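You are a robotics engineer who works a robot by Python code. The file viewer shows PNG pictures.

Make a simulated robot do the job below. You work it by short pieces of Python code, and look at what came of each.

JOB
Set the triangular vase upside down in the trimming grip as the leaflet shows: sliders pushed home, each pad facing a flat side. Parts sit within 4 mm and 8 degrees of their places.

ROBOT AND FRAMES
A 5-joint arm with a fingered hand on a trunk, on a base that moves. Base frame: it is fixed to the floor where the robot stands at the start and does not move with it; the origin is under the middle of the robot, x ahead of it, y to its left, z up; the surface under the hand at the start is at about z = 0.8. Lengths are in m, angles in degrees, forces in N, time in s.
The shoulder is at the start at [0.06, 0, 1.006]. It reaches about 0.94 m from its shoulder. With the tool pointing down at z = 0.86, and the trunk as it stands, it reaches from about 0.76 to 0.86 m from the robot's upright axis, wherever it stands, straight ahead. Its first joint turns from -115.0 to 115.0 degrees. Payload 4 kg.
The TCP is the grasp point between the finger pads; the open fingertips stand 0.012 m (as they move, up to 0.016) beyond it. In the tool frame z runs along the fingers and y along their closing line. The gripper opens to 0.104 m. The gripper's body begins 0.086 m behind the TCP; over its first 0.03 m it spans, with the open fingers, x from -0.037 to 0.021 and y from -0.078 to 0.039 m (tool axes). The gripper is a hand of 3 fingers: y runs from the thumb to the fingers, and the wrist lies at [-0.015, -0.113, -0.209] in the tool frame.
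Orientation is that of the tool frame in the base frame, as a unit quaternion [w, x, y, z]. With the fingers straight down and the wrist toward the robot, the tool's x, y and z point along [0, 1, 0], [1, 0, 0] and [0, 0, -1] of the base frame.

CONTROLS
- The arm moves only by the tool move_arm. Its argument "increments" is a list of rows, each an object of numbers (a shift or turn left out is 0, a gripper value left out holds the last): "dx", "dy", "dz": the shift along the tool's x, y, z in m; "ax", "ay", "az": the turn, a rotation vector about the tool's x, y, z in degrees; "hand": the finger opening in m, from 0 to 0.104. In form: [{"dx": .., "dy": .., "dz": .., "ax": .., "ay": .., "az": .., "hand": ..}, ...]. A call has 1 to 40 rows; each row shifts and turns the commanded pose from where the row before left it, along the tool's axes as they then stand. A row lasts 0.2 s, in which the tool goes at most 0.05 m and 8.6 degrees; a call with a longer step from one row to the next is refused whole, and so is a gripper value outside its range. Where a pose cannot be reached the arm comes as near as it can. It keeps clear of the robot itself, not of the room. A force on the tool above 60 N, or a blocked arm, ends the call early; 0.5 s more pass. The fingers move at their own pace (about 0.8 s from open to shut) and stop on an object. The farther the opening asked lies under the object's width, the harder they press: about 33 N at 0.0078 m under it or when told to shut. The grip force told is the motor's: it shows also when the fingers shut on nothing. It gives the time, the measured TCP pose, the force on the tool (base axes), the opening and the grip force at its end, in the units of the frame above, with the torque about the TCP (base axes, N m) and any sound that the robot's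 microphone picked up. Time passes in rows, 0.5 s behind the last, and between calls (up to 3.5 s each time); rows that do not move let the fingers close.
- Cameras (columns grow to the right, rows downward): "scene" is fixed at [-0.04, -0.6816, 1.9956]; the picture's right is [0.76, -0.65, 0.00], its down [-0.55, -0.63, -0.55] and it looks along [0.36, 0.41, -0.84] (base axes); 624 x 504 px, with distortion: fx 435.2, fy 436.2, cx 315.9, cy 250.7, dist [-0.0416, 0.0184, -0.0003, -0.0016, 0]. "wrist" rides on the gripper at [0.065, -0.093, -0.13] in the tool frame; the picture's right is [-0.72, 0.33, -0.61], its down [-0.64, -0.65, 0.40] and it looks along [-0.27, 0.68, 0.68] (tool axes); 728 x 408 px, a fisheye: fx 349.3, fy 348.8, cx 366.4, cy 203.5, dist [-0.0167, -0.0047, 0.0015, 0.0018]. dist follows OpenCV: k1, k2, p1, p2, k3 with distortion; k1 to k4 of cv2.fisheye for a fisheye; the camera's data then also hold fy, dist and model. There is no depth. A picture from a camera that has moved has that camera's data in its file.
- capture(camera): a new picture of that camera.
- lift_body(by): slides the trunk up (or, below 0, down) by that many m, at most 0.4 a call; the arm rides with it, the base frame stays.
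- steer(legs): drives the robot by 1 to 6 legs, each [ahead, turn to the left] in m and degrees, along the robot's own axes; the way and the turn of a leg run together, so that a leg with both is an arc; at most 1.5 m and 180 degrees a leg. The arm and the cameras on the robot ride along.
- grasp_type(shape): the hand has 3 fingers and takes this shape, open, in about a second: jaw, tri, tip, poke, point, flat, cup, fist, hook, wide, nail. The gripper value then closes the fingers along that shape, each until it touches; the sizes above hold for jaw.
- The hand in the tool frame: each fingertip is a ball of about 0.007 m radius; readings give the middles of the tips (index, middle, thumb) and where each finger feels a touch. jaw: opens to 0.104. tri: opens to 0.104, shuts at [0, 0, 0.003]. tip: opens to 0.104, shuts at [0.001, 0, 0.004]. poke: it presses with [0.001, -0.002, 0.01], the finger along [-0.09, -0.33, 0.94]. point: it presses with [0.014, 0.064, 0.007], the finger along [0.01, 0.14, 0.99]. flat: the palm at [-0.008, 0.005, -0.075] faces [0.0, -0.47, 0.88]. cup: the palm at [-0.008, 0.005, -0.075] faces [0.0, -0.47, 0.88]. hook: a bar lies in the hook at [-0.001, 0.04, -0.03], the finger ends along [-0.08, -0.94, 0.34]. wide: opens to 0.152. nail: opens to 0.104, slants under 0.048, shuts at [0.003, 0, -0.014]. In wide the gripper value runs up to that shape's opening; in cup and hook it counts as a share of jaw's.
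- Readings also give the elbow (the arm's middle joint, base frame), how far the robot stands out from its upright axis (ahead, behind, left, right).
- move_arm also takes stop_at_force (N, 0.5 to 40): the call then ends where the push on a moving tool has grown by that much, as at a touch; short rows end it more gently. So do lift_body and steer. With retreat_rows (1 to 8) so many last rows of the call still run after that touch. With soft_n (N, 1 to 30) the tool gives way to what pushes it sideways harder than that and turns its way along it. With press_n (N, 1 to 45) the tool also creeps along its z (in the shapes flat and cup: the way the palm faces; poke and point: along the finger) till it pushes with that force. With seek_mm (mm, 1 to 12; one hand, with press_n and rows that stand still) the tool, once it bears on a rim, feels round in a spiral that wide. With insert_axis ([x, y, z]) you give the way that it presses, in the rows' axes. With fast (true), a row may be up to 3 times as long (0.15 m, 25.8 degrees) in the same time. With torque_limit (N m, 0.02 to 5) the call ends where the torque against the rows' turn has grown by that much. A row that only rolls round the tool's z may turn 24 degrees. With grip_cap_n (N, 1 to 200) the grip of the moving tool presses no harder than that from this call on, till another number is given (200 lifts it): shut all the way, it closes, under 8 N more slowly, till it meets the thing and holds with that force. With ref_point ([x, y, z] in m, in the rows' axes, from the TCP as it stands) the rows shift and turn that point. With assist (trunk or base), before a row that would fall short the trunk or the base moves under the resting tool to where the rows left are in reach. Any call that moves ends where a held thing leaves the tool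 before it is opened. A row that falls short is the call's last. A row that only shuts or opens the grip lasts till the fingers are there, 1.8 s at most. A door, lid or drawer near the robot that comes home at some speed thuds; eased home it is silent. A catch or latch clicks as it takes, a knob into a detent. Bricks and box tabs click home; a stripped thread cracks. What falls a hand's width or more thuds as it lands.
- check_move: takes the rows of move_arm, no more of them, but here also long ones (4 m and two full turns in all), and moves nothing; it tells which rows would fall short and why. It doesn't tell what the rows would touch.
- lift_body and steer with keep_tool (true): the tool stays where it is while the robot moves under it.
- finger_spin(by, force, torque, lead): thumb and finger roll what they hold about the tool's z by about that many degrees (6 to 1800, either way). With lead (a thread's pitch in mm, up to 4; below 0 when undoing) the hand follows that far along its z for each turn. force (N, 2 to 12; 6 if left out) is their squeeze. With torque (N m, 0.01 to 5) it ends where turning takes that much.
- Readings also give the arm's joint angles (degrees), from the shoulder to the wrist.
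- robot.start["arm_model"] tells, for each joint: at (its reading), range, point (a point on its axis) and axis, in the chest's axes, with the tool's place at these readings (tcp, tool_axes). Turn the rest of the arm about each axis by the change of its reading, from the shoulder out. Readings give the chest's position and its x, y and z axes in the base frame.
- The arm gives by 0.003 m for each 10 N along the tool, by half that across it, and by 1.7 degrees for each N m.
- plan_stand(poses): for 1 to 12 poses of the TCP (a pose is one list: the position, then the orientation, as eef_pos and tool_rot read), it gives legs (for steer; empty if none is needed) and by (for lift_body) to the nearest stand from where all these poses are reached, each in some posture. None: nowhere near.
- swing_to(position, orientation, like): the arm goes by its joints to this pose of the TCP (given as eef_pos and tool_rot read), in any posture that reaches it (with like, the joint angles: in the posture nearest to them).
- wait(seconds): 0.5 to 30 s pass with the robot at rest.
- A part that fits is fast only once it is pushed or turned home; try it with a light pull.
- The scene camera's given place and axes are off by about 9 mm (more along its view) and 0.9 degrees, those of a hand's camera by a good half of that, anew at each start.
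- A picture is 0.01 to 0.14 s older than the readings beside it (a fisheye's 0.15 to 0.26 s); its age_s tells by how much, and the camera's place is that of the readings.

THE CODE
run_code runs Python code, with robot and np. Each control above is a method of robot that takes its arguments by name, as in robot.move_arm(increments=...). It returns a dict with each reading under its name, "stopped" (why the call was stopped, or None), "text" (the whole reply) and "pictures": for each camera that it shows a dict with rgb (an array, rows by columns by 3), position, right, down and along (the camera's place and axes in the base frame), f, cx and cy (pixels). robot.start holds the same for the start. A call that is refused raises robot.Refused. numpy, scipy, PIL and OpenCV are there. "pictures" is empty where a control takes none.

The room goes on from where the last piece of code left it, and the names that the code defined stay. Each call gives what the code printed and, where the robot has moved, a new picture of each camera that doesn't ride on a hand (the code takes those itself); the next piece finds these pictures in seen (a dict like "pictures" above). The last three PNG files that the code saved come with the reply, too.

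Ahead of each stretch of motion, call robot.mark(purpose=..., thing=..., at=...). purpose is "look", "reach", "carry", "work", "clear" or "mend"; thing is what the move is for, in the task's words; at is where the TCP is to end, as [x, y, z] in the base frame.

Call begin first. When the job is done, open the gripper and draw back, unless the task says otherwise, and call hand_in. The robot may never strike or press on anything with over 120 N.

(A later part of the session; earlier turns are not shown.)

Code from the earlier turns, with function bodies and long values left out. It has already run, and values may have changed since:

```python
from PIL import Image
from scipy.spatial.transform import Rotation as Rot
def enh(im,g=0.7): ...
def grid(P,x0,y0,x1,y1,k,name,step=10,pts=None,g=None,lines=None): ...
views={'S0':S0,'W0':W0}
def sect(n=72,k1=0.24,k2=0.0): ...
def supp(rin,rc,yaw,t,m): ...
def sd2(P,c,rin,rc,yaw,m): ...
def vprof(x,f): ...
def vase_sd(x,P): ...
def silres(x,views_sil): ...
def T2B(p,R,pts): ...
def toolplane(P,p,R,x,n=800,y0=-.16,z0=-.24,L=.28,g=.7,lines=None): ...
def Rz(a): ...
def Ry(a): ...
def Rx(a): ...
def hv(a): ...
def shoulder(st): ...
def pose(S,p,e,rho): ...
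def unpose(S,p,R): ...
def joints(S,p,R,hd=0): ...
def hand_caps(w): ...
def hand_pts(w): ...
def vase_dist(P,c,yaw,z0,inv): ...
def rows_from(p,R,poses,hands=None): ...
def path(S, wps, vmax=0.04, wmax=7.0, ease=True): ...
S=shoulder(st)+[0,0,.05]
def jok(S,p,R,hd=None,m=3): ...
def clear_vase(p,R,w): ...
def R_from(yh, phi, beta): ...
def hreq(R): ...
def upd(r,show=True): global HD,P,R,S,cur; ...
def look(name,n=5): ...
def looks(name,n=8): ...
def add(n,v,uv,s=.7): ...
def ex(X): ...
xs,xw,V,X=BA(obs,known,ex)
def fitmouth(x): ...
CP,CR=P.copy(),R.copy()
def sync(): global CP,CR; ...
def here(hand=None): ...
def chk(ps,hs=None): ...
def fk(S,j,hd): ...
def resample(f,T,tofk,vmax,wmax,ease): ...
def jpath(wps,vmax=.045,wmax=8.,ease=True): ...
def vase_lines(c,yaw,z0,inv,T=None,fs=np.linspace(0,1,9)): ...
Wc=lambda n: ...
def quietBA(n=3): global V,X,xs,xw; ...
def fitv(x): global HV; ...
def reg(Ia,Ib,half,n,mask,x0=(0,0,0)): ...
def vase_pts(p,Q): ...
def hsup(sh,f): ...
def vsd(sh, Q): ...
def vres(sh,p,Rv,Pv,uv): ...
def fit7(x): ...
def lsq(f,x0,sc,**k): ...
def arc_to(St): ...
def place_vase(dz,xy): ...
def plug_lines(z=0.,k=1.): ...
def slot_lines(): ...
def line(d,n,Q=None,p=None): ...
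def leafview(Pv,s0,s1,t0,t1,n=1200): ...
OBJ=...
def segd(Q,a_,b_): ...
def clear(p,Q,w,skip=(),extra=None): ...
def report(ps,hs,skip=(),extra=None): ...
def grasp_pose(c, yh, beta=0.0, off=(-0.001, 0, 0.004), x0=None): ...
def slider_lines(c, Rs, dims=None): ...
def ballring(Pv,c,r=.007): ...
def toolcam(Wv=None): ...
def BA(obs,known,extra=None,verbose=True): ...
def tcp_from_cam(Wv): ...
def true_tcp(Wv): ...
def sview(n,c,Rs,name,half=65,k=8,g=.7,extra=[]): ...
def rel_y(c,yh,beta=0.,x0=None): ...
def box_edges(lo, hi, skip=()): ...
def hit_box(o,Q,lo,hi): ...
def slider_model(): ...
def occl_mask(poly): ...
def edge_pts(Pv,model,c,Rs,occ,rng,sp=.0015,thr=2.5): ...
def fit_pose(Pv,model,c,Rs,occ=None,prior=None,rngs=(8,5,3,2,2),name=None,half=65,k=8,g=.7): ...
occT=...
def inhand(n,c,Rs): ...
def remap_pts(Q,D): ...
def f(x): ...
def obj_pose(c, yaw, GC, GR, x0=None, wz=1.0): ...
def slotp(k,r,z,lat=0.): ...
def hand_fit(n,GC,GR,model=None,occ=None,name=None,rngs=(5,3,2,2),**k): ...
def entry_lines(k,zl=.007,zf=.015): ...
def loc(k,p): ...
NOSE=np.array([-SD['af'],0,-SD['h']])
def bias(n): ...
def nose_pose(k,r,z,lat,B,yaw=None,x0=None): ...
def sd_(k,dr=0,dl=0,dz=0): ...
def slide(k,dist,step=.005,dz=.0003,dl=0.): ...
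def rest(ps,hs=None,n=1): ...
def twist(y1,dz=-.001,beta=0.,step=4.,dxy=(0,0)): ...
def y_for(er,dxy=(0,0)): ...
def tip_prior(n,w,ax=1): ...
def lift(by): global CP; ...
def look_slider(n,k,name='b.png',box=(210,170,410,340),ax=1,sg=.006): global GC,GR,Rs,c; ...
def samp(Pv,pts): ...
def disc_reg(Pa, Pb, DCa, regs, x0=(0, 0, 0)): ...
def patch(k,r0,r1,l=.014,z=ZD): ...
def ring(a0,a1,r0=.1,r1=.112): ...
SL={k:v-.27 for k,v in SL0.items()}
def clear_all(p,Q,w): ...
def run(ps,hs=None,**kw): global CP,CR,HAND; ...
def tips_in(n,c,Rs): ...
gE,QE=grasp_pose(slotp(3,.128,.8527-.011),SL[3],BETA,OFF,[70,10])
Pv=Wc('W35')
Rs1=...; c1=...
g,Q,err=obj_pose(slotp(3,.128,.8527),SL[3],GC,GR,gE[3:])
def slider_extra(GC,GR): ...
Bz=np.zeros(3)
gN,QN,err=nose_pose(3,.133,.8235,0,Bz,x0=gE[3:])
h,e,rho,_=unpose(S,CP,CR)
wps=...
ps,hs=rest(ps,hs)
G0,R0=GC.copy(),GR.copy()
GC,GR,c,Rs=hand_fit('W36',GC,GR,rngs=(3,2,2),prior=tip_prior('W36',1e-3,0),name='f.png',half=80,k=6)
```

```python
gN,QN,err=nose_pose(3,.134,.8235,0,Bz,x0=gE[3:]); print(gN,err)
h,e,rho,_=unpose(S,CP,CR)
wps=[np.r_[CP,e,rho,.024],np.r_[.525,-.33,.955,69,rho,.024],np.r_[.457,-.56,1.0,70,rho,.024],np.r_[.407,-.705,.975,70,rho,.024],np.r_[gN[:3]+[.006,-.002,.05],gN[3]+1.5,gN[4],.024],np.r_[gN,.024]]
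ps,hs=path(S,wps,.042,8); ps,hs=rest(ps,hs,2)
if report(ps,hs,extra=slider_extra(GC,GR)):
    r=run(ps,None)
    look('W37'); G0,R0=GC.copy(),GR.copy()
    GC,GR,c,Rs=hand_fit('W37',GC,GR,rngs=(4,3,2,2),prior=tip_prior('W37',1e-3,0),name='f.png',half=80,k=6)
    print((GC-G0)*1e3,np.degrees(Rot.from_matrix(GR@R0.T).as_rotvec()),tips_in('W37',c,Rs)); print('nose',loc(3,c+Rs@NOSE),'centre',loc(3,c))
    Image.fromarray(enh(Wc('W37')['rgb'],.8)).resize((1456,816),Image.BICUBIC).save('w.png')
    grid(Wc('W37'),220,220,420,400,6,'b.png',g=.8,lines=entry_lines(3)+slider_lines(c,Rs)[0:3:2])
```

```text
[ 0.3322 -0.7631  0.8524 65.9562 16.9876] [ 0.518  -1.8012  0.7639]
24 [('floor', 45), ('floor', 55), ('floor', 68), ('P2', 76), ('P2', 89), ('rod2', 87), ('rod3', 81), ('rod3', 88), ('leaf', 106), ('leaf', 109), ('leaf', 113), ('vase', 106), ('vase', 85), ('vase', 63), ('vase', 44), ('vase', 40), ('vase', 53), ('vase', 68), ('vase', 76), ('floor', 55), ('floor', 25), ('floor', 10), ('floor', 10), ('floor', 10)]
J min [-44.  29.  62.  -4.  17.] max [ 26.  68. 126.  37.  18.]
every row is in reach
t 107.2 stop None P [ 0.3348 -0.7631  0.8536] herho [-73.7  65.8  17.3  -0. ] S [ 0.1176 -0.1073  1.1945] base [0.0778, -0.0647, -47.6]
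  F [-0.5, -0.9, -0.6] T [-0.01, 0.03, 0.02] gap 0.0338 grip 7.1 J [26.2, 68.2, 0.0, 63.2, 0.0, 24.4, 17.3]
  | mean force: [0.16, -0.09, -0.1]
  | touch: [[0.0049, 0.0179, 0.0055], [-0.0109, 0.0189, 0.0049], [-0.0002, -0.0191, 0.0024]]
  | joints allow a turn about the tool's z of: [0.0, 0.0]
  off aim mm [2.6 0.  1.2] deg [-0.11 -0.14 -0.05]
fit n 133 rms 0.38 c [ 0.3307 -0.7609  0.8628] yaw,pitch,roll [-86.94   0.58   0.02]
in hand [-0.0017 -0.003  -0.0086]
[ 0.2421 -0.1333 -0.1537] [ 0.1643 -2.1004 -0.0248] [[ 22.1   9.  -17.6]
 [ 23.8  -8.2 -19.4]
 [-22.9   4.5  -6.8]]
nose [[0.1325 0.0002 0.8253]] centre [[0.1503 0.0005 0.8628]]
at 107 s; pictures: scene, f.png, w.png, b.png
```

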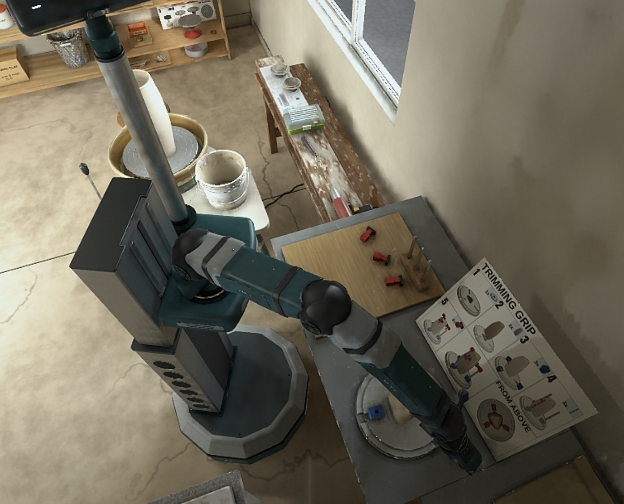

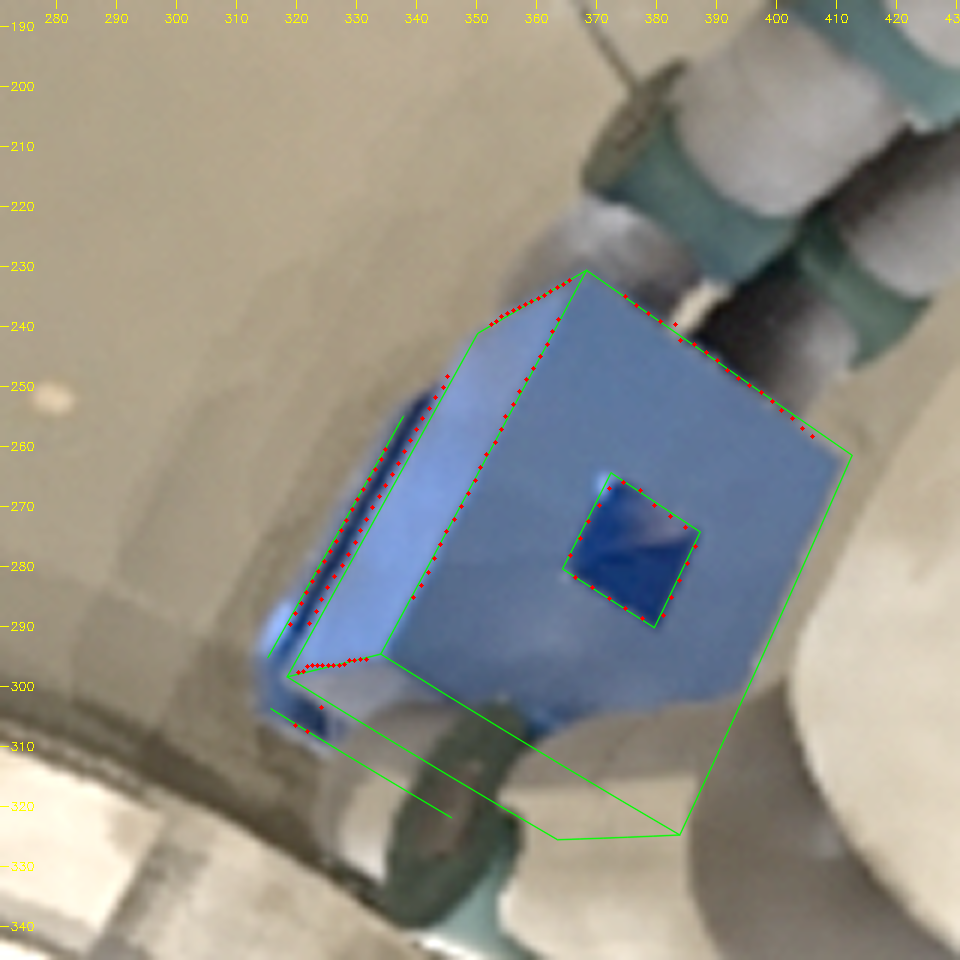

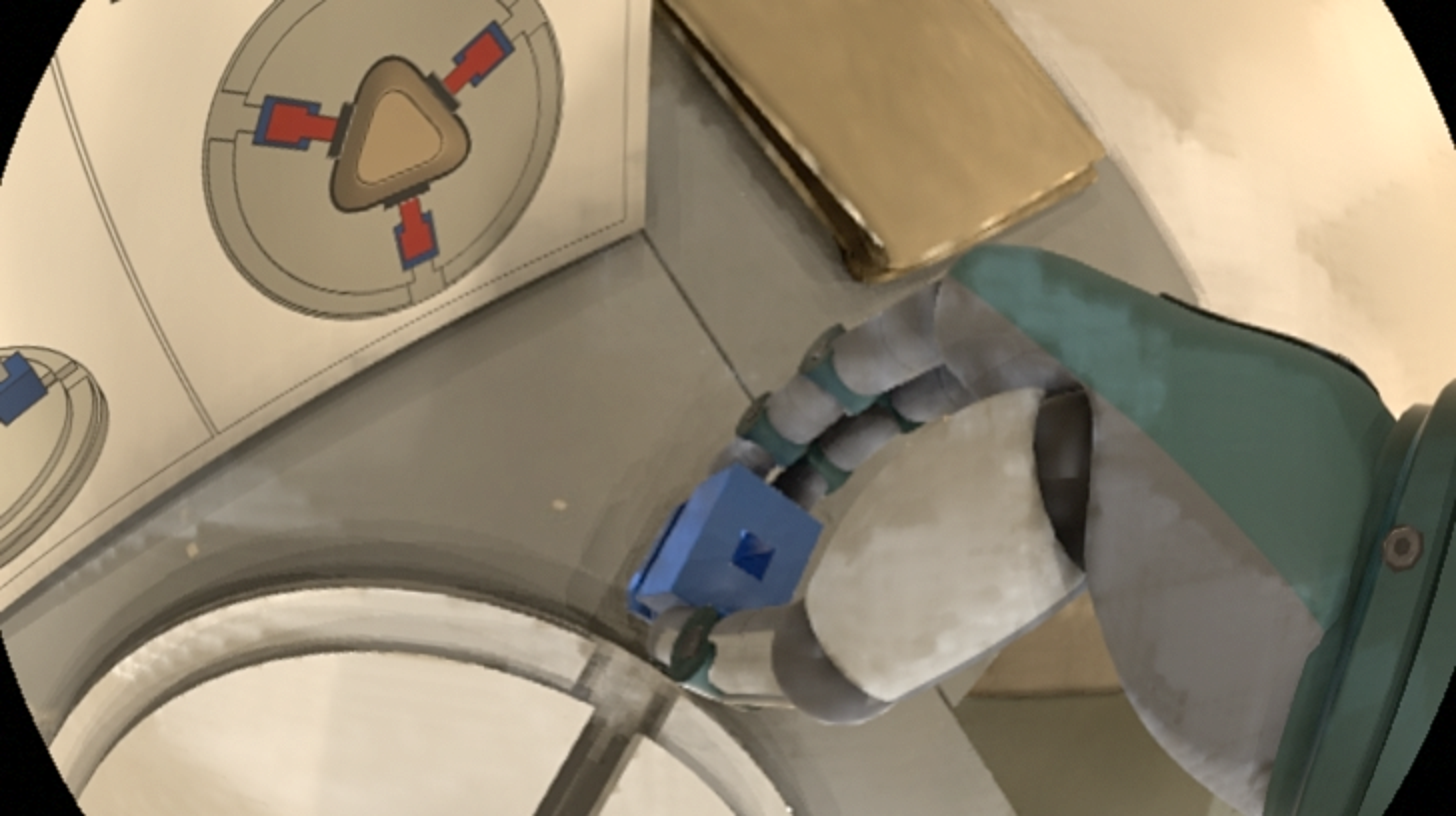

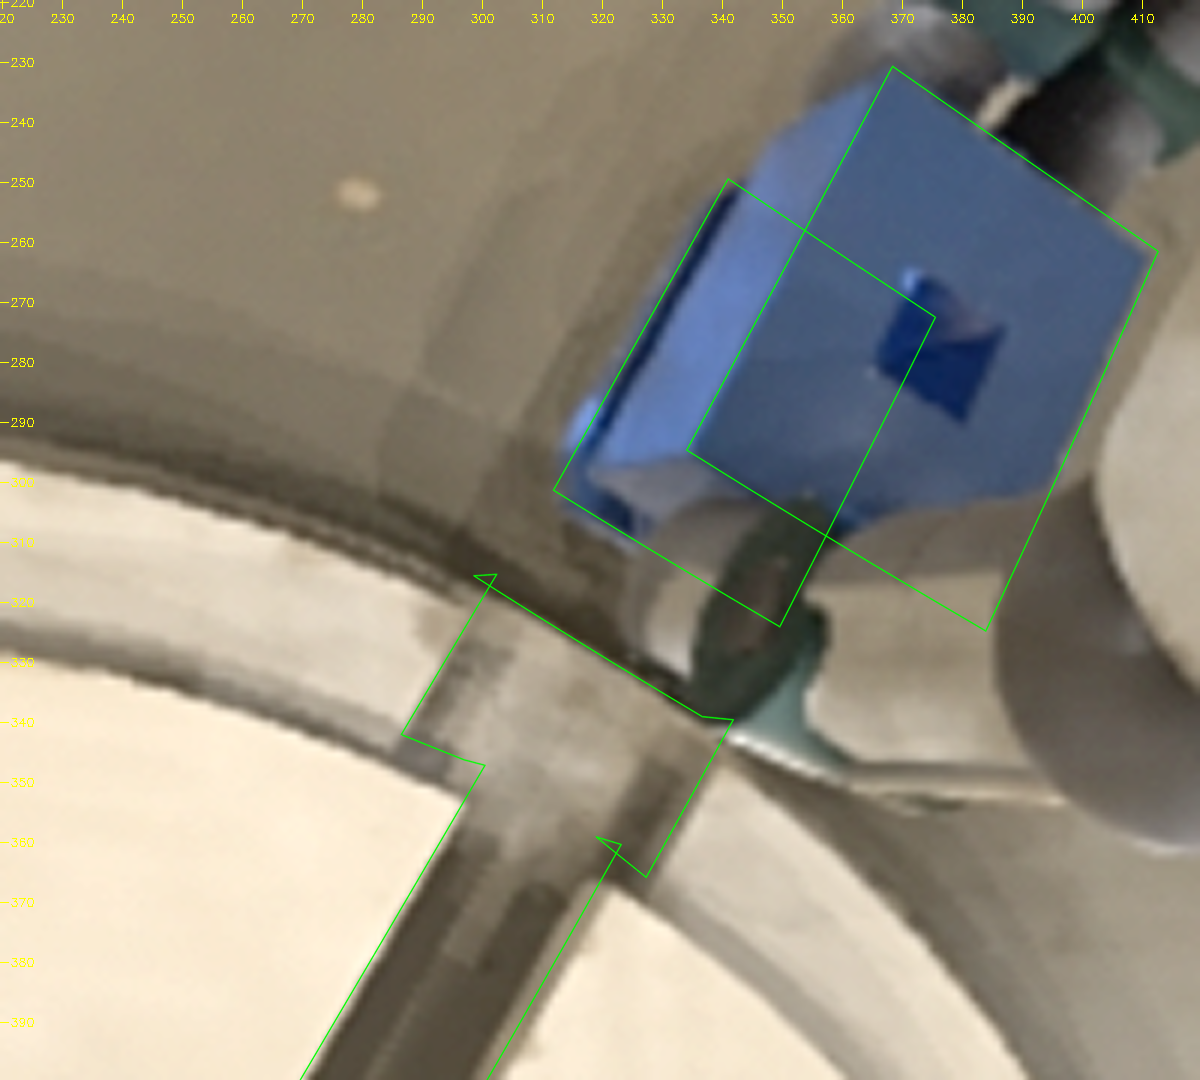

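```python
B=bias('W37'); print(B)
def nose_path(k,pts,B,yaw=None):
    out=[];x=None
    for r_,z_,l_ in pts:
        g,Q,err=nose_pose(k,r_,z_,l_,B,yaw,x); x=g[3:]; out.append((g[:3],Q))
    print('turn err',err.round(2),g[3:]); return out
ps=nose_path(3,[(.130,.8225,0),(.127,.820,0),(.122,.8192,0),(.117,.8188,0),(.116,.8172,0),(.116,.8158,0),(.116,.8144,0),(.116,.813,0)],B)
ps,hs=rest(ps)
r=run(ps,None,stop_at_force=2)
look('W38')
GC,GR,c,Rs=hand_fit('W38',GC,GR,rngs=(3,2,2),prior=tip_prior('W38',1e-3,0),name='f.png',half=80,k=6)
print('nose',loc(3,c+Rs@NOSE),'centre',loc(3,c))
grid(Wc('W38'),240,210,420,380,7,'b.png',g=.8,lines=entry_lines(3)+slider_lines(c,Rs)[0:3:2])
grid(Wc('W38'),270,250,390,370,9,'c.png',g=.8)
```

```text
[-0.0013 -0.0014 -0.0016]
turn err [ 0.17 -0.57  0.25] [65.3004 18.5556]
t 109.3 stop stopped in row 8: the force on the tool changed by as much as was asked; the commanded pose now lies on the row's line, as far along as the tool got P [ 0.3319 -0.7454  0.8437] herho [-73.6  65.3  18.8  -0.1] S [ 0.1176 -0.1073  1.1944] base [0.0778, -0.0647, -47.6]
  F [1.1, 0.1, -0.7] T [-0.04, 0.02, 0.0] gap 0.0338 grip 7.1 J [26.1, 66.3, 0.0, 69.5, 0.0, 19.4, 18.7]
  | touch: [[0.0053, 0.0173, 0.005], [-0.0108, 0.0188, 0.0046], [-0.0002, -0.0192, 0.0021]]
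  | joints allow a turn about the tool's z of: [0.0, 0.0]
  | stopped in row 8: the force on the tool changed by as much as was asked; the commanded pose now lies on the row's line, as far along as the tool got
  off aim mm [1.  1.1 3.5] deg [-0.04 -0.   -0.12]
fit n 129 rms 0.35 c [ 0.3303 -0.7438  0.8524] yaw,pitch,roll [-87.59   1.45  -0.89]
in hand [-0.001  -0.0031 -0.0097]
nose [[ 0.1148 -0.0001  0.8152]] centre [[0.1331 0.0007 0.8524]]
at 109 s; pictures: scene, f.png, b.png, c.png
```

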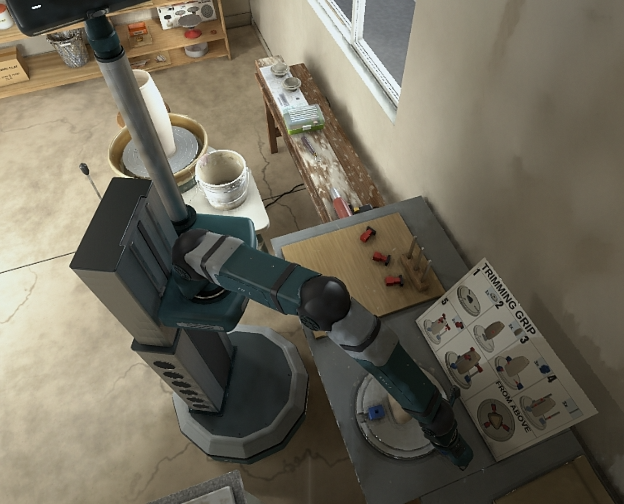

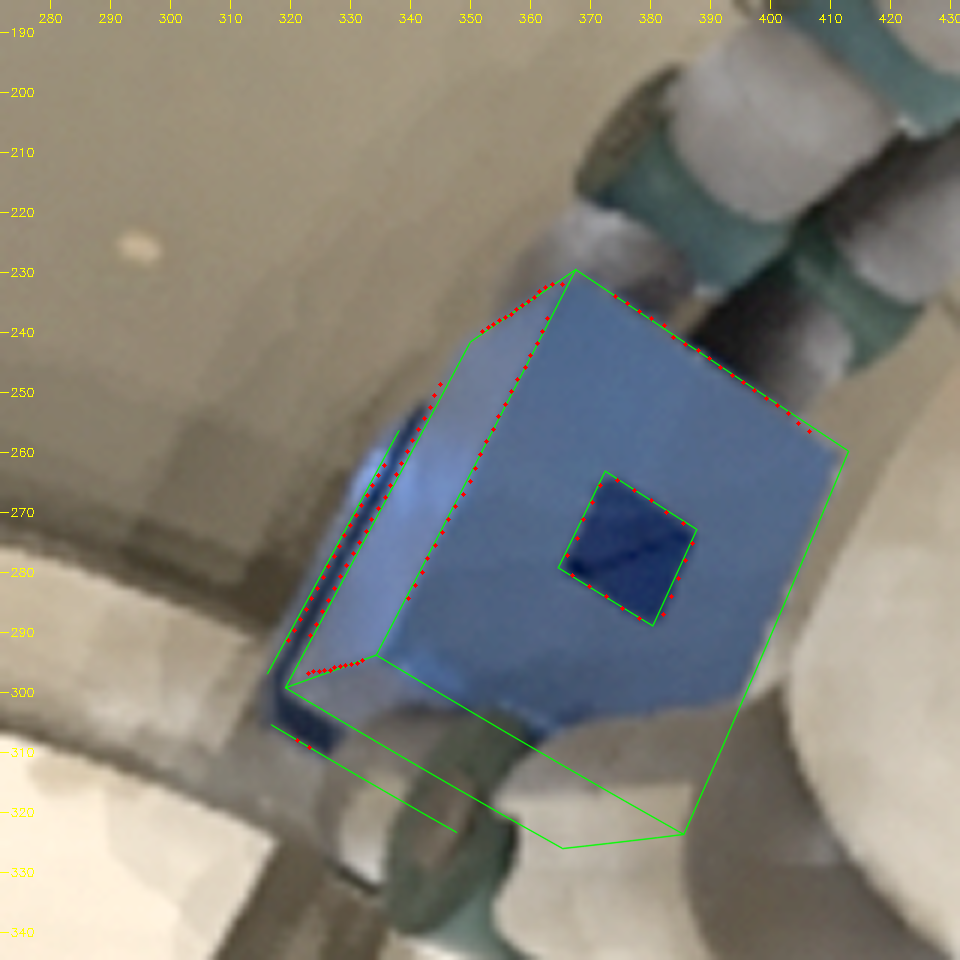

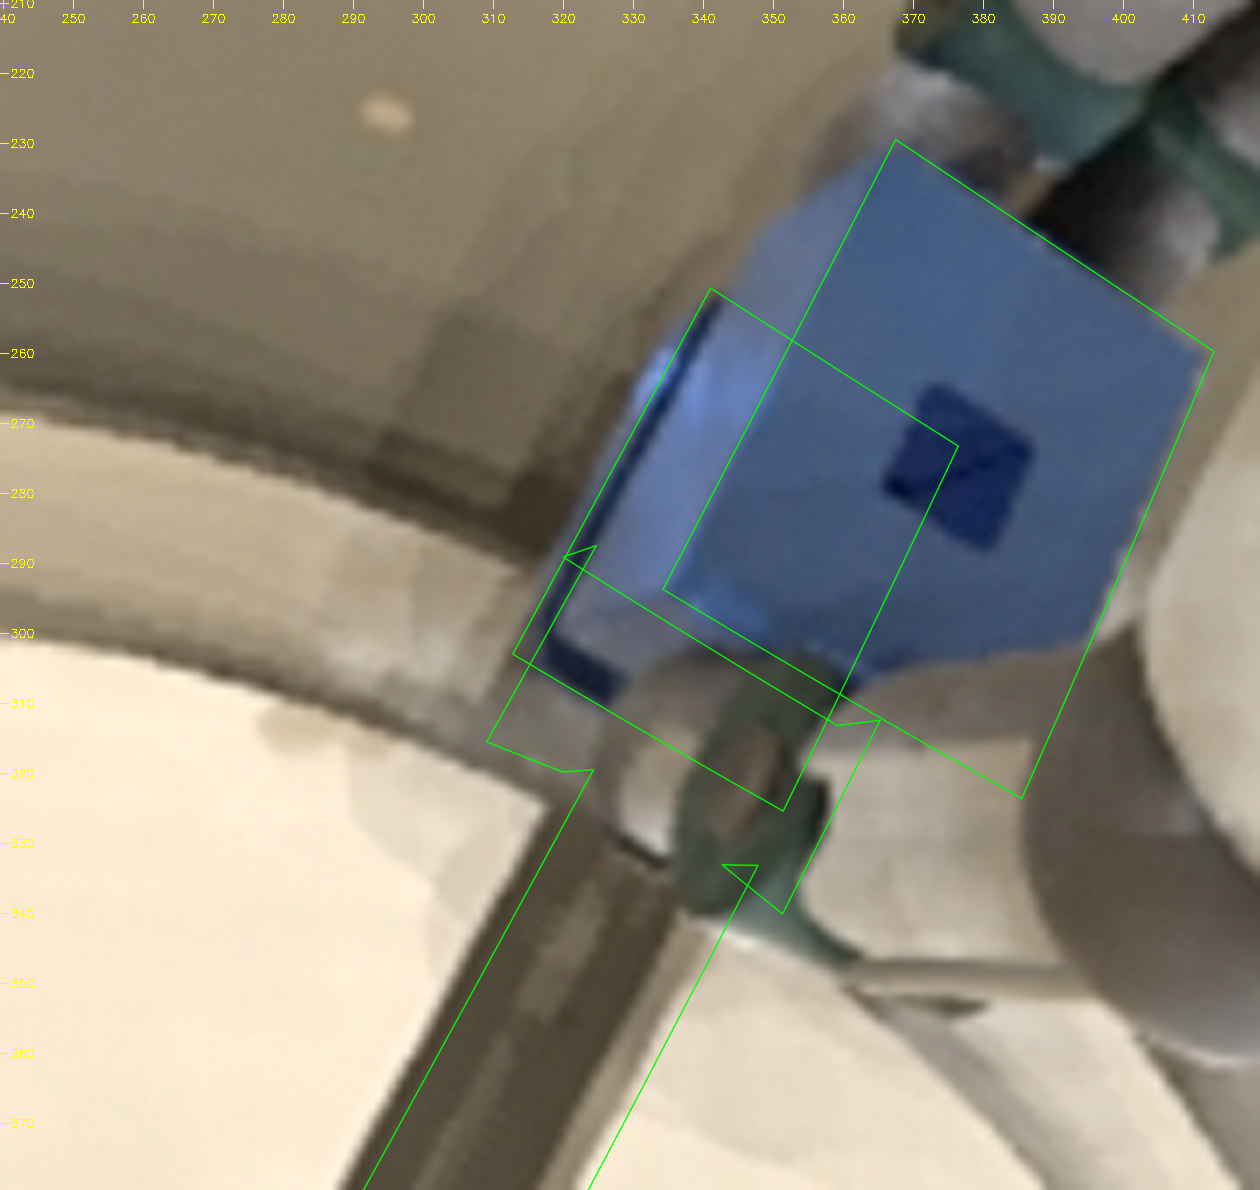

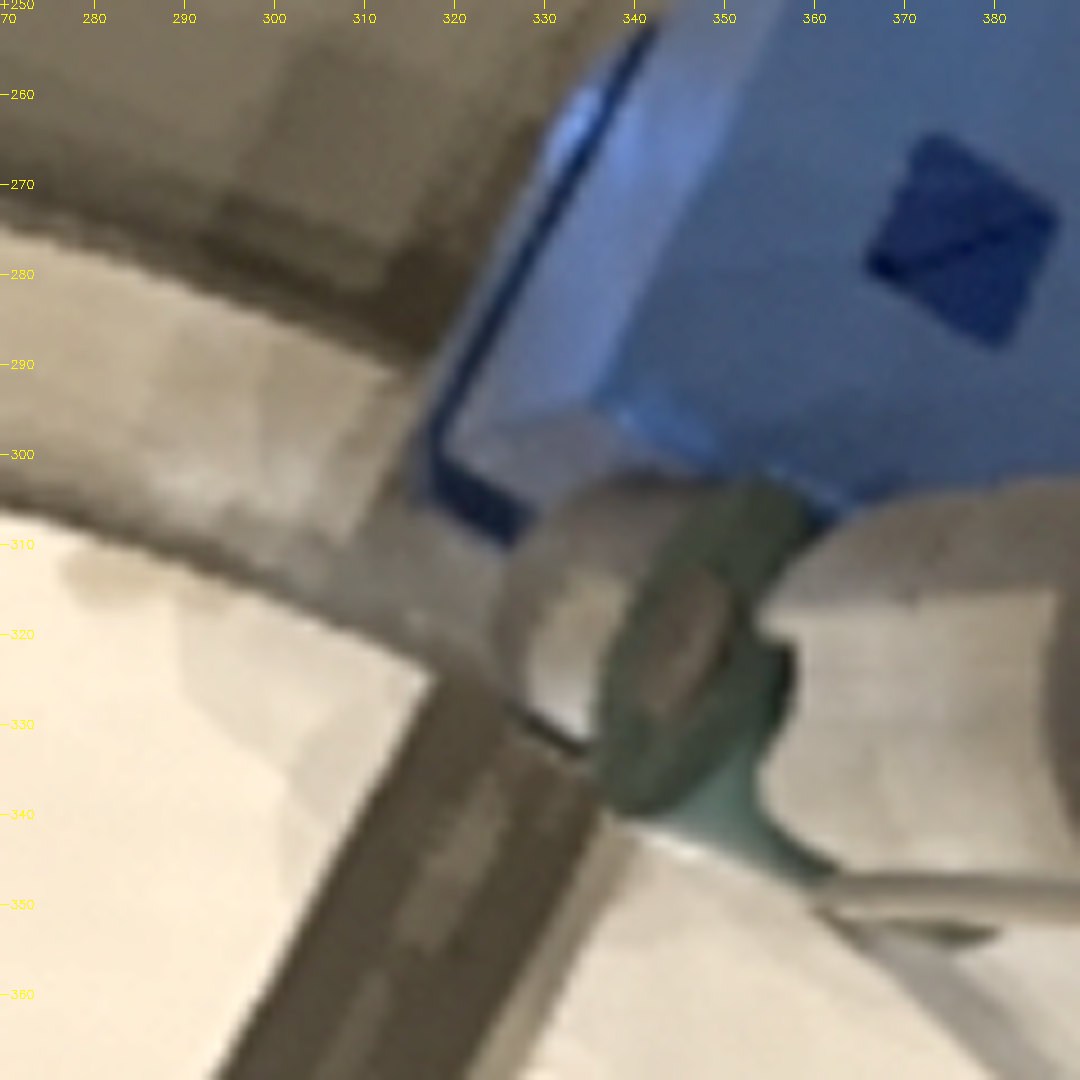

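```python
robot.mark(purpose='work',thing='third slider',at=[float(v) for v in slotp(3,.0765,.845)])
ps=line(sd_(3,-.0175,.0006,.0004),5); ps,hs=rest(ps)
report(ps,[.034]*len(ps))
r=run(ps,[.024]*len(ps),stop_at_force=3.5,grip_cap_n=3)
look('W39')
GC,GR,c,Rs=hand_fit('W39',GC,GR,rngs=(3,2,2),prior=tip_prior('W39',1e-3,0),name='f.png',half=80,k=6)
print('nose',loc(3,c+Rs@NOSE),'centre',loc(3,c),tips_in('W39',c,Rs))
grid(Wc('W39'),240,210,420,380,7,'b.png',g=.8,lines=entry_lines(3)+slider_lines(c,Rs)[0:1])
```

```text
6 [('floor', 8), ('floor', 8), ('floor', 9), ('floor', 9), ('vase', 8), ('vase', 8)]
J min [26. 64. 71. 17. 19.] max [26. 66. 75. 19. 19.]
every row is in reach
t 111.4 stop None P [ 0.3321 -0.7299  0.8426] herho [-73.2  65.1  19.    0. ] S [ 0.1175 -0.1071  1.1945] base [0.0778, -0.0647, -47.6]
  F [-0.1, -0.5, 2.7] T [0.02, 0.0, 0.0] gap 0.0343 grip 2.7 J [25.7, 64.0, 0.0, 74.6, 0.0, 16.6, 19.1]
  | touch: [[0.0059, 0.0176, 0.0049], [-0.0106, 0.0191, 0.0054], [0.0006, -0.0196, 0.0009]]
  | joints allow a turn about the tool's z of: [0.0, 0.0]
  off aim mm [ 0.2 -2.  -1.5] deg [-0.16 -0.15 -0.25]
fit n 131 rms 0.32 c [ 0.3296 -0.7269  0.8537] yaw,pitch,roll [-87.95  -0.43  -0.83]
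in hand [-0.0008 -0.0039 -0.0101]
nose [[ 0.0991 -0.0001  0.816 ]] centre [[0.1163 0.0005 0.8537]] [[ 22.5   8.8 -19.3]
 [ 24.9  -8.4 -21.8]
 [-24.1   3.5  -7.4]]
at 111 s; pictures: scene, f.png, b.png
```

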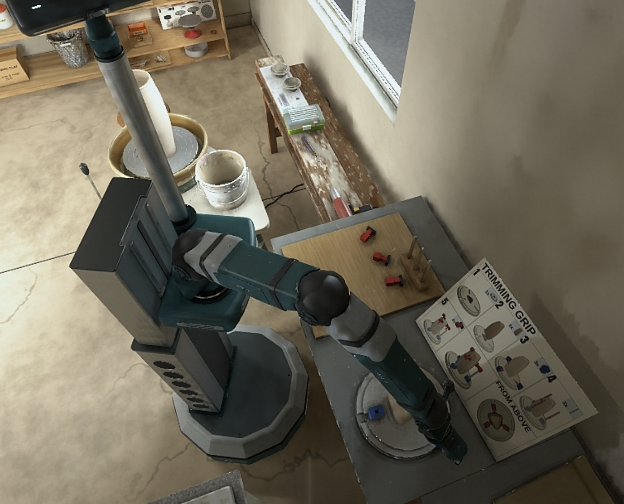

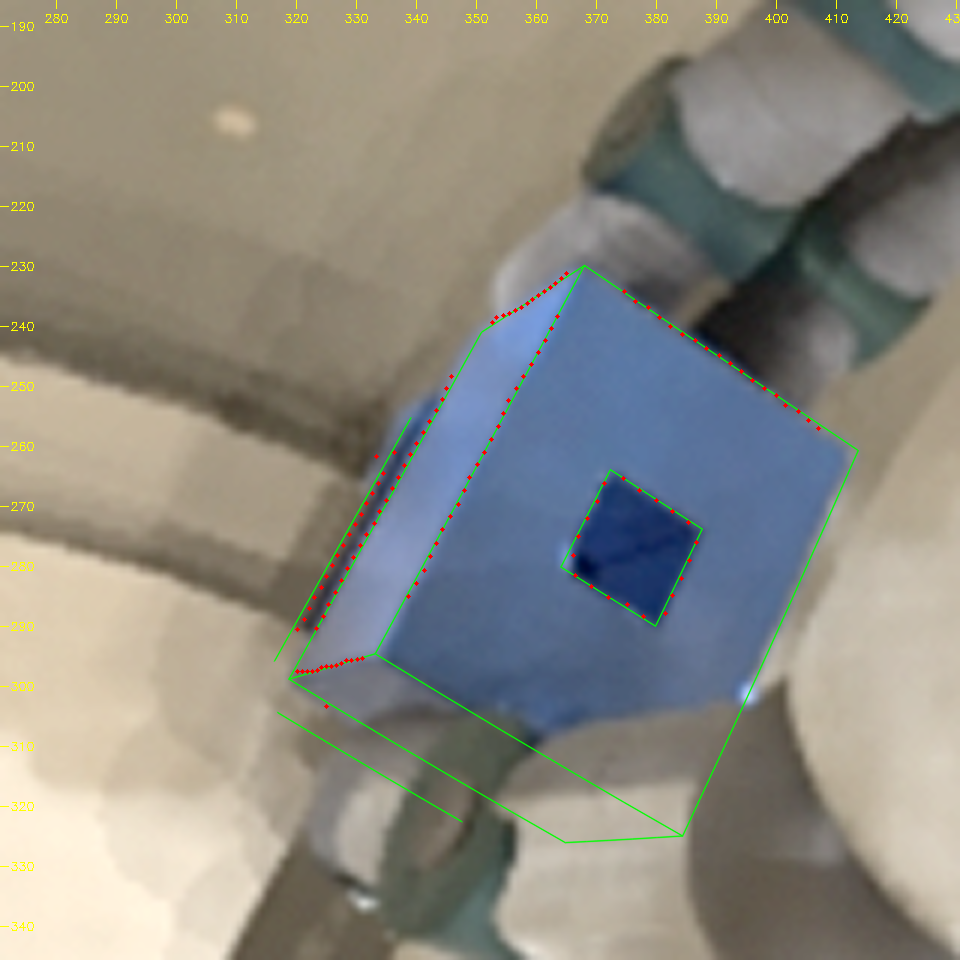

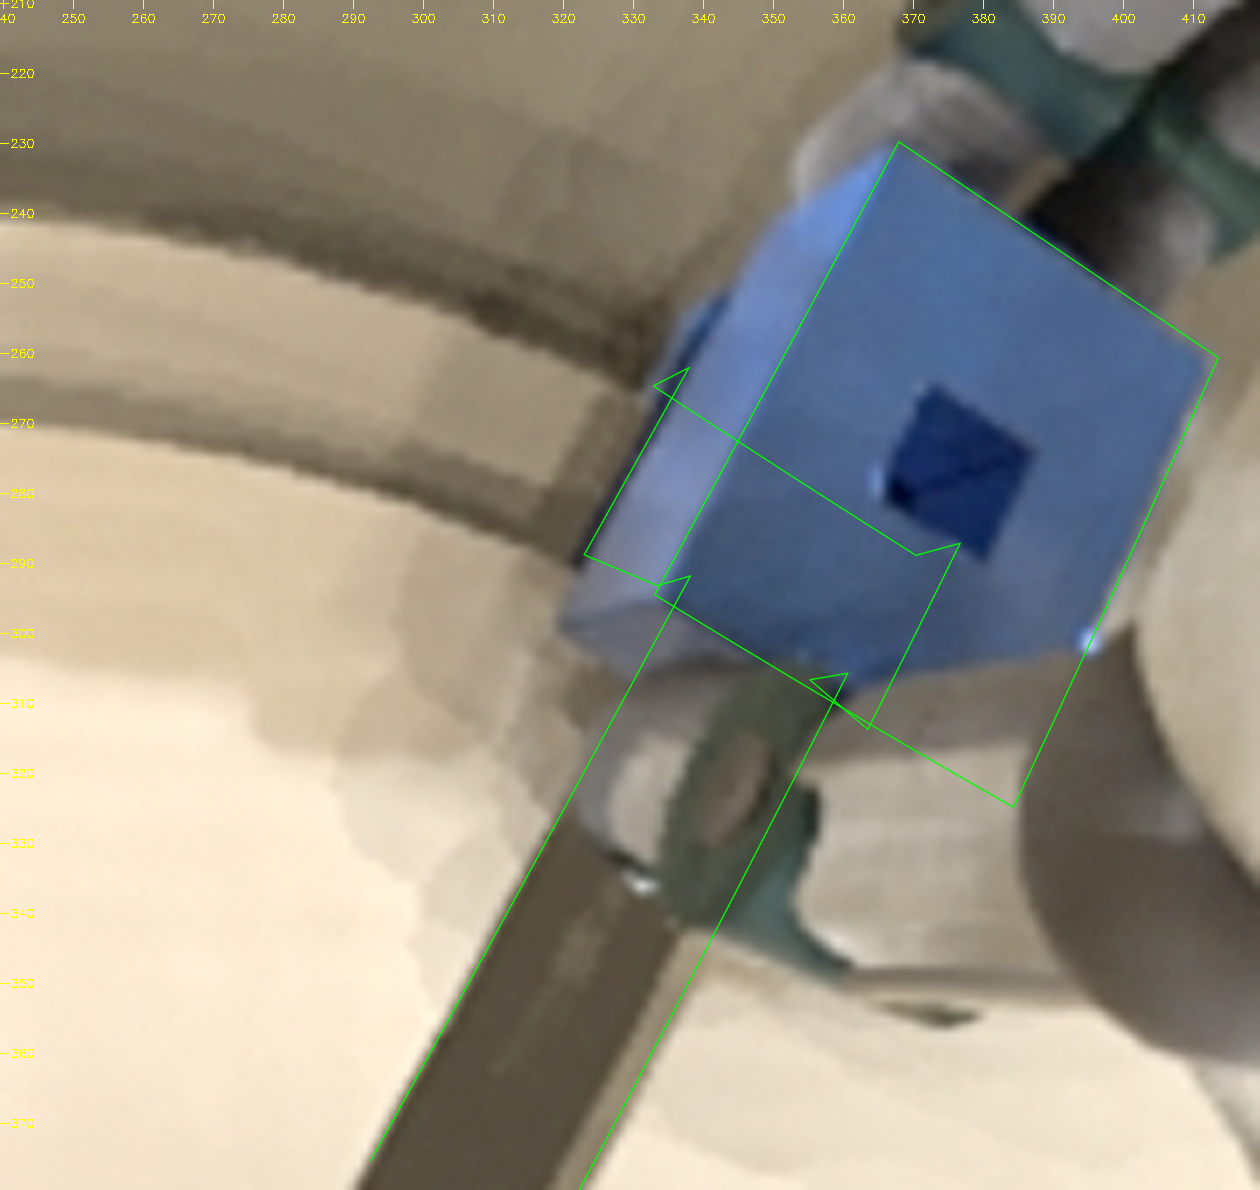

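```python
B=bias('W39'); print(B); B=np.array([-.0012,-.0002,-.0005])
Ft=np.array([-.0025,.028,.004])
pts=[(.1445,.8335,13),(.1435,.836,16),(.141,.838,19),(.136,.839,21),(.130,.840,23),(.124,.841,24.5),(.118,.842,26),(.112,.843,27),(.107,.843,27),(.103,.843,27),(.100,.843,27),(.098,.843,27),(.096,.843,27),(.094,.843,27)]
ps=[];x=[65,19]
for r_,z_,b_ in pts:
    g,Q=grasp_pose(slotp(3,r_,z_,.0005)+B,SL[3],b_,Ft,x); x=g[3:]; ps.append((g[:3],Q))
hs=[.042]*len(ps); ps,hs=rest(ps,hs)
print(loc(3,CP+CR@Ft-B))
for q,Q in ps[::3]: print(loc(3,q-B+np.array([[.006,.028,.004],[-.011,.028,.004],[0,-.029,.002]])@Q.T).round(4).tolist())
ok=report(ps,hs,skip=('floor',))
```

```text
[0.0001 0.0005 0.0009]
[[0.1434 0.002  0.834 ]]
[[0.1448, 0.0089, 0.8346], [0.1442, -0.0079, 0.8324], [0.0895, 0.0027, 0.8486]]
[[0.1363, 0.009, 0.8397], [0.1357, -0.008, 0.8383], [0.0836, 0.0028, 0.8615]]
[[0.1182, 0.009, 0.8425], [0.1178, -0.008, 0.8415], [0.0677, 0.0029, 0.8689]]
[[0.1032, 0.009, 0.8435], [0.1028, -0.008, 0.8425], [0.0532, 0.0029, 0.8708]]
[[0.0962, 0.009, 0.8435], [0.0958, -0.008, 0.8425], [0.0462, 0.0029, 0.8708]]
15 [('vase', 8), ('vase', 19), ('vase', 27), ('vase', 30), ('vase', 32), ('vase', 31), ('vase', 26), ('vase', 20), ('vase', 15), ('vase', 11), ('vase', 8), ('vase', 6), ('vase', 4), ('vase', 2), ('vase', 2)]
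J min [25. 63. 65. 16. 17.] max [26. 66. 75. 38. 18.]
every row is in reach
at 111 s; pictures: scene
```

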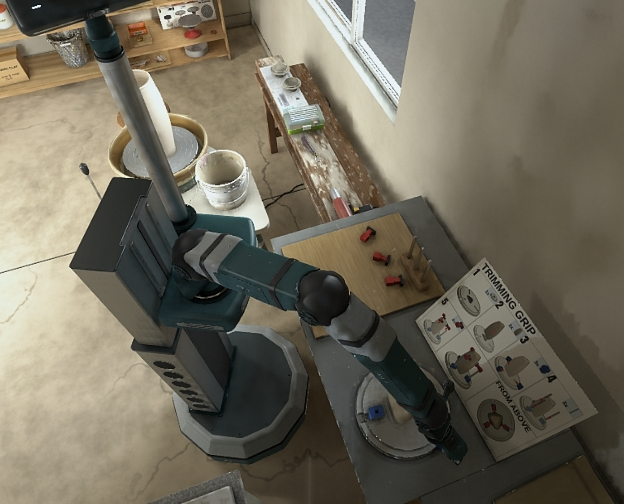

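```python
pts=[(.1445,.8340,13,.042),(.1435,.836,16,.042),(.141,.838,19.5,.042),(.136,.839,22.5,.042),(.130,.840,25,.04),(.124,.841,27,.036),(.118,.842,28.5,.032),(.112,.843,29,.032),(.107,.843,29,.032),(.103,.843,29,.032),(.100,.843,29,.032),(.098,.843,29,.032),(.096,.843,29,.032),(.094,.843,29,.032)]
ps=[];hs=[];x=[65,19]
for r_,z_,b_,w_ in pts:
    g,Q=grasp_pose(slotp(3,r_,z_,.0003)+B,SL[3],b_,np.array([-.0025,w_/2+.007,.004]),x); x=g[3:]; ps.append((g[:3],Q)); hs.append(w_)
ps,hs=rest(ps,hs)
if report(ps,hs,skip=('floor',)):
    r=run(ps,hs,stop_at_force=3.5)
    look('W40'); Pv=Wc('W40'); p_,Q_=tcp_from_cam(views['W40'])
    print(loc(3,p_+views['W40']['tips']@Q_.T))
    c,Rs=fit_pose(Pv,slider_model(),slotp(3,.0765,.8527),Rz(SL[3]),occT,prior=lambda c,R:np.r_[(c[2]-.8527)/5e-4,Rot.from_matrix(R).as_euler('ZYX')[1:]/.005],rngs=(8,5,3,2,2),name='f.png',half=90,k=6)
    print(loc(3,c))
    Image.fromarray(enh(Pv['rgb'],.8)).resize((1456,816),Image.BICUBIC).save('w.png')
```

```text
15 [('vase', 9), ('vase', 19), ('vase', 29), ('vase', 35), ('vase', 40), ('vase', 38), ('vase', 36), ('vase', 30), ('vase', 25), ('vase', 21), ('vase', 18), ('vase', 16), ('vase', 14), ('vase', 12), ('vase', 12)]
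J min [25. 64. 59. 16. 17.] max [26. 69. 75. 43. 18.]
every row is in reach
t 115.1 stop stopped in row 15: the force on the tool changed by as much as was asked; the commanded pose now lies on the row's line, as far along as the tool got P [ 0.3309 -0.6919  0.8562] herho [-72.2  81.1  17.4  -0.1] S [ 0.1177 -0.1074  1.1948] base [0.0778, -0.0647, -47.6]
  F [1.0, -2.1, 0.1] T [-0.05, 0.01, -0.01] gap 0.033 grip 0.0 J [24.7, 65.2, 0.0, 66.8, 0.0, 39.0, 17.4]
  | touch: [[0.0053, 0.0176, 0.0075], [-0.0126, 0.019, 0.0065], -]
  | joints allow a turn about the tool's z of: [0.0, 0.0]
  | stopped in row 15: the force on the tool changed by as much as was asked; the commanded pose now lies on the row's line, as far along as the tool got
  off aim mm [ 1.7 -5.2 -1.1] deg [-0.55 -0.12  0.05]
[[ 0.0981  0.0084  0.8426]
 [ 0.0985 -0.0082  0.8423]
 [ 0.0585  0.0015  0.8659]]
fit n 130 rms 0.40 c [ 0.3274 -0.6859  0.8533] yaw,pitch,roll [-87.62  -0.03  -0.05]
[[ 0.0752 -0.0003  0.8533]]
at 115 s; pictures: scene, f.png, w.png
```

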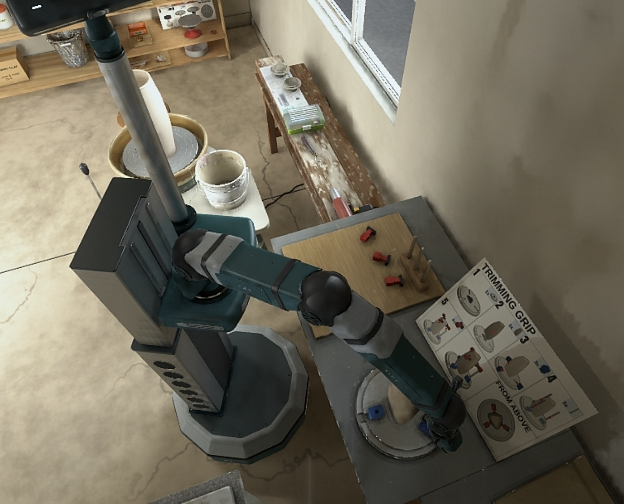

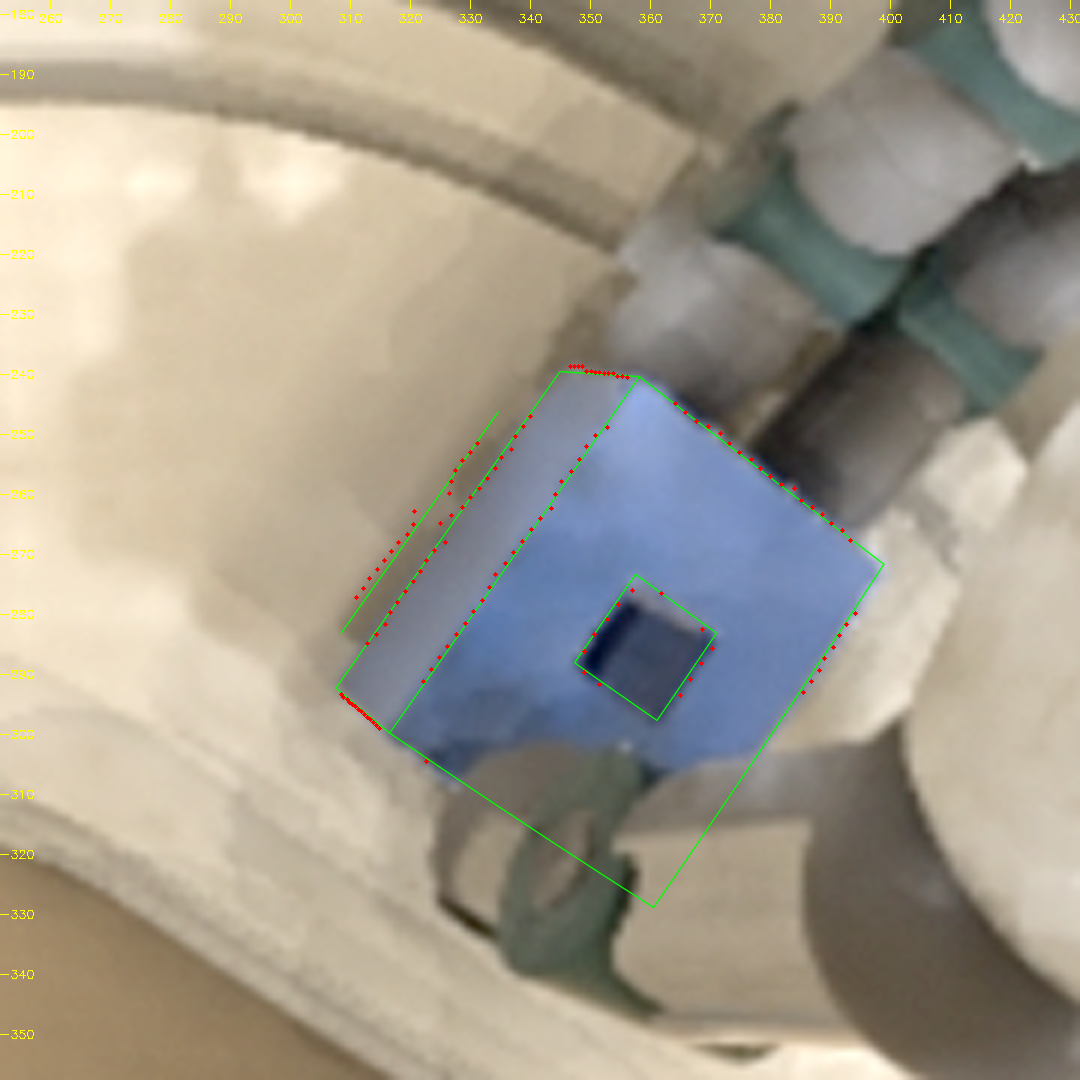

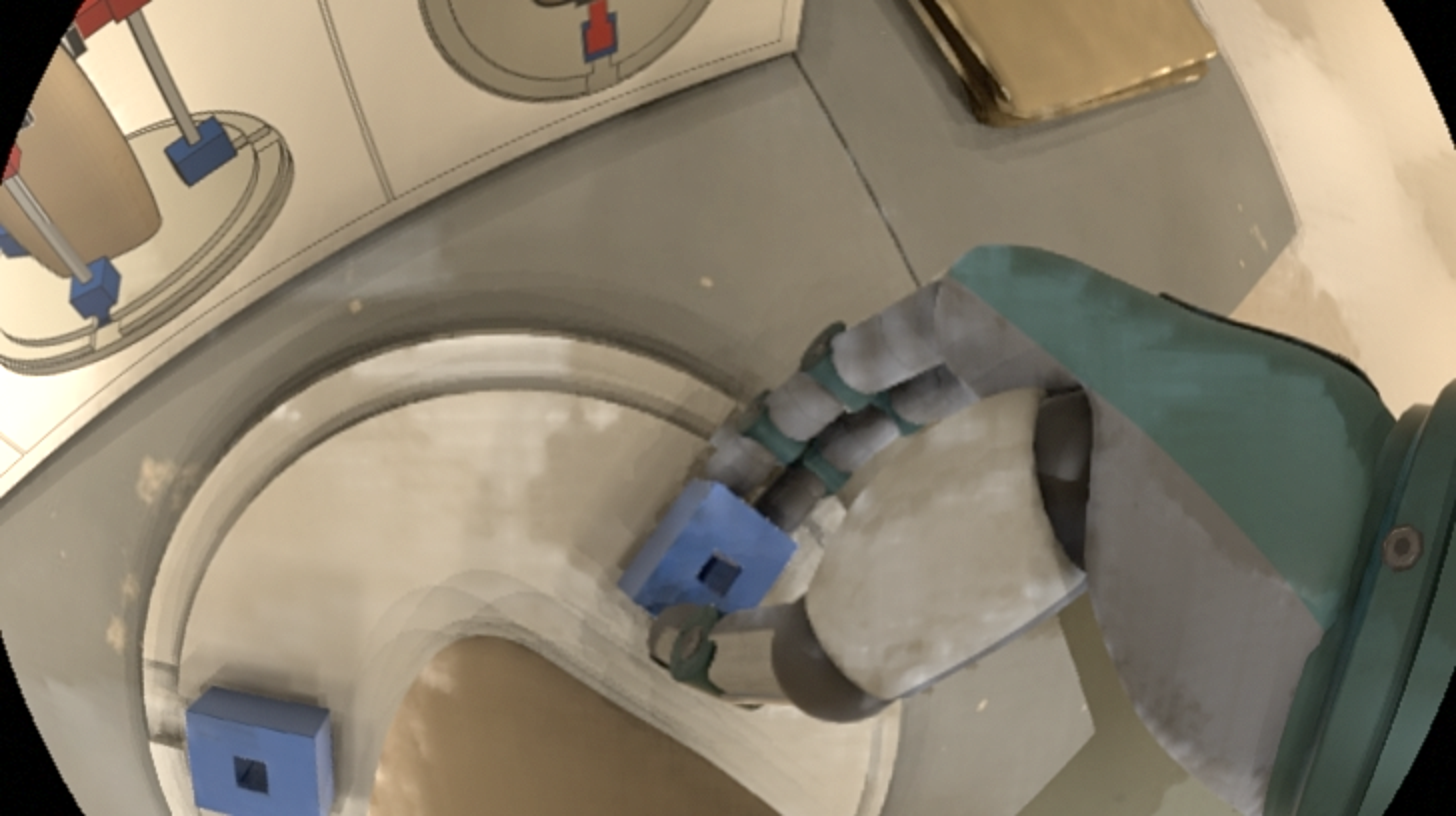

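```python
OBJ['S3']=(slotp(3,.0765,.835),slotp(3,.0765,.84),.02)
OT=np.array([.001,0,.004])
for k,yh,x0 in[(1,SL[1]-90,[53,0]),(3,SL[3],[52,20]),(2,SL[2]-270,[40,50]),(2,SL[2]-180,[40,-50])]:
    print('slot',k,yh)
    for z in(.96,.945,.93):
        row=[]
        for beta in(0,5,10):
            g,Q=grasp_pose(slotp(k,.0765,z),yh,beta,OT,x0); J=joints(S,g[:3],Q,HD)[0]
            row.append((g[3:].round(0).tolist(),round(np.degrees(np.arcsin(Q[2,0]))),clear_all(g[:3],Q,.02)[0],round(J[2])))
        print('  ',z,row, clear_all(g[:3],Q,.02)[1])
for i in(1,2,3):
    g,Q=grasp_pose(X['rod%dtop'%i]-[0,0,.012],-21,0,OT,[53,0]); print(i,g,round(np.degrees(np.arcsin(Q[2,0]))))
```

```text
slot 1 -58.17
   0.96 [([53.0, -4.0], -2, 23, 117), ([58.0, -3.0], -2, 23, 113), ([63.0, -3.0], -2, 23, 109)] [-0.011  0.017  0.004]
   0.945 [([53.0, -4.0], -2, 22, 117), ([58.0, -3.0], -2, 22, 113), ([63.0, -3.0], -2, 21, 109)] [-0.011  0.017  0.004]
   0.93 [([53.0, -4.0], -2, 20, 117), ([58.0, -3.0], -2, 20, 113), ([63.0, -3.0], -2, 20, 109)] [-0.016  0.015 -0.087]
slot 3 -88.17
   0.96 [([51.0, 20.0], 12, 7, 103), ([57.0, 19.0], 11, 13, 98), ([62.0, 19.0], 9, 18, 94)] [ 0.    -0.029 -0.05 ]
   0.945 [([51.0, 20.0], 12, 4, 103), ([57.0, 19.0], 11, 9, 98), ([62.0, 19.0], 9, 15, 93)] [ 0.    -0.029 -0.05 ]
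   0.93 [([51.0, 20.0], 12, 2, 102), ([57.0, 19.0], 11, 7, 98), ([62.0, 19.0], 9, 12, 93)] [ 0.    -0.029 -0.05 ]
slot 2 -118.17000000000002
   0.96 [([38.0, 54.0], 40, 32, 139), ([45.0, 54.0], 35, 31, 136), ([52.0, 53.0], 30, 31, 132)] [0.006 0.017 0.004]
   0.945 [([38.0, 54.0], 40, 30, 138), ([45.0, 54.0], 35, 30, 136), ([52.0, 53.0], 30, 29, 132)] [0.006 0.017 0.004]
   0.93 [([38.0, 54.0], 40, 29, 137), ([45.0, 54.0], 35, 29, 135), ([52.0, 53.0], 30, 28, 131)] [0.006 0.017 0.004]
slot 2 -28.170000000000016
   0.96 [([35.0, -58.0], -43, -1, 138), ([42.0, -57.0], -38, -3, 135), ([50.0, -56.0], -33, -6, 130)] [-0.011  0.037 -0.034]
   0.945 [([35.0, -58.0], -43, -3, 137), ([42.0, -57.0], -38, -6, 134), ([50.0, -56.0], -33, -9, 130)] [-0.011  0.037 -0.034]
   0.93 [([35.0, -58.0], -43, -5, 136), ([42.0, -57.0], -38, -8, 133), ([50.0, -56.0], -33, -11, 129)] [-0.011  0.037 -0.034]
1 [ 0.6758 -0.3129  0.9466 52.9948 -0.7639] 0
2 [ 0.6607 -0.3542  0.9459 52.8613 -5.682 ] -3
3 [  0.6431  -0.3963   0.9467  52.5059 -10.7724] -7
at 115 s; pictures: none, as the robot has not moved
```

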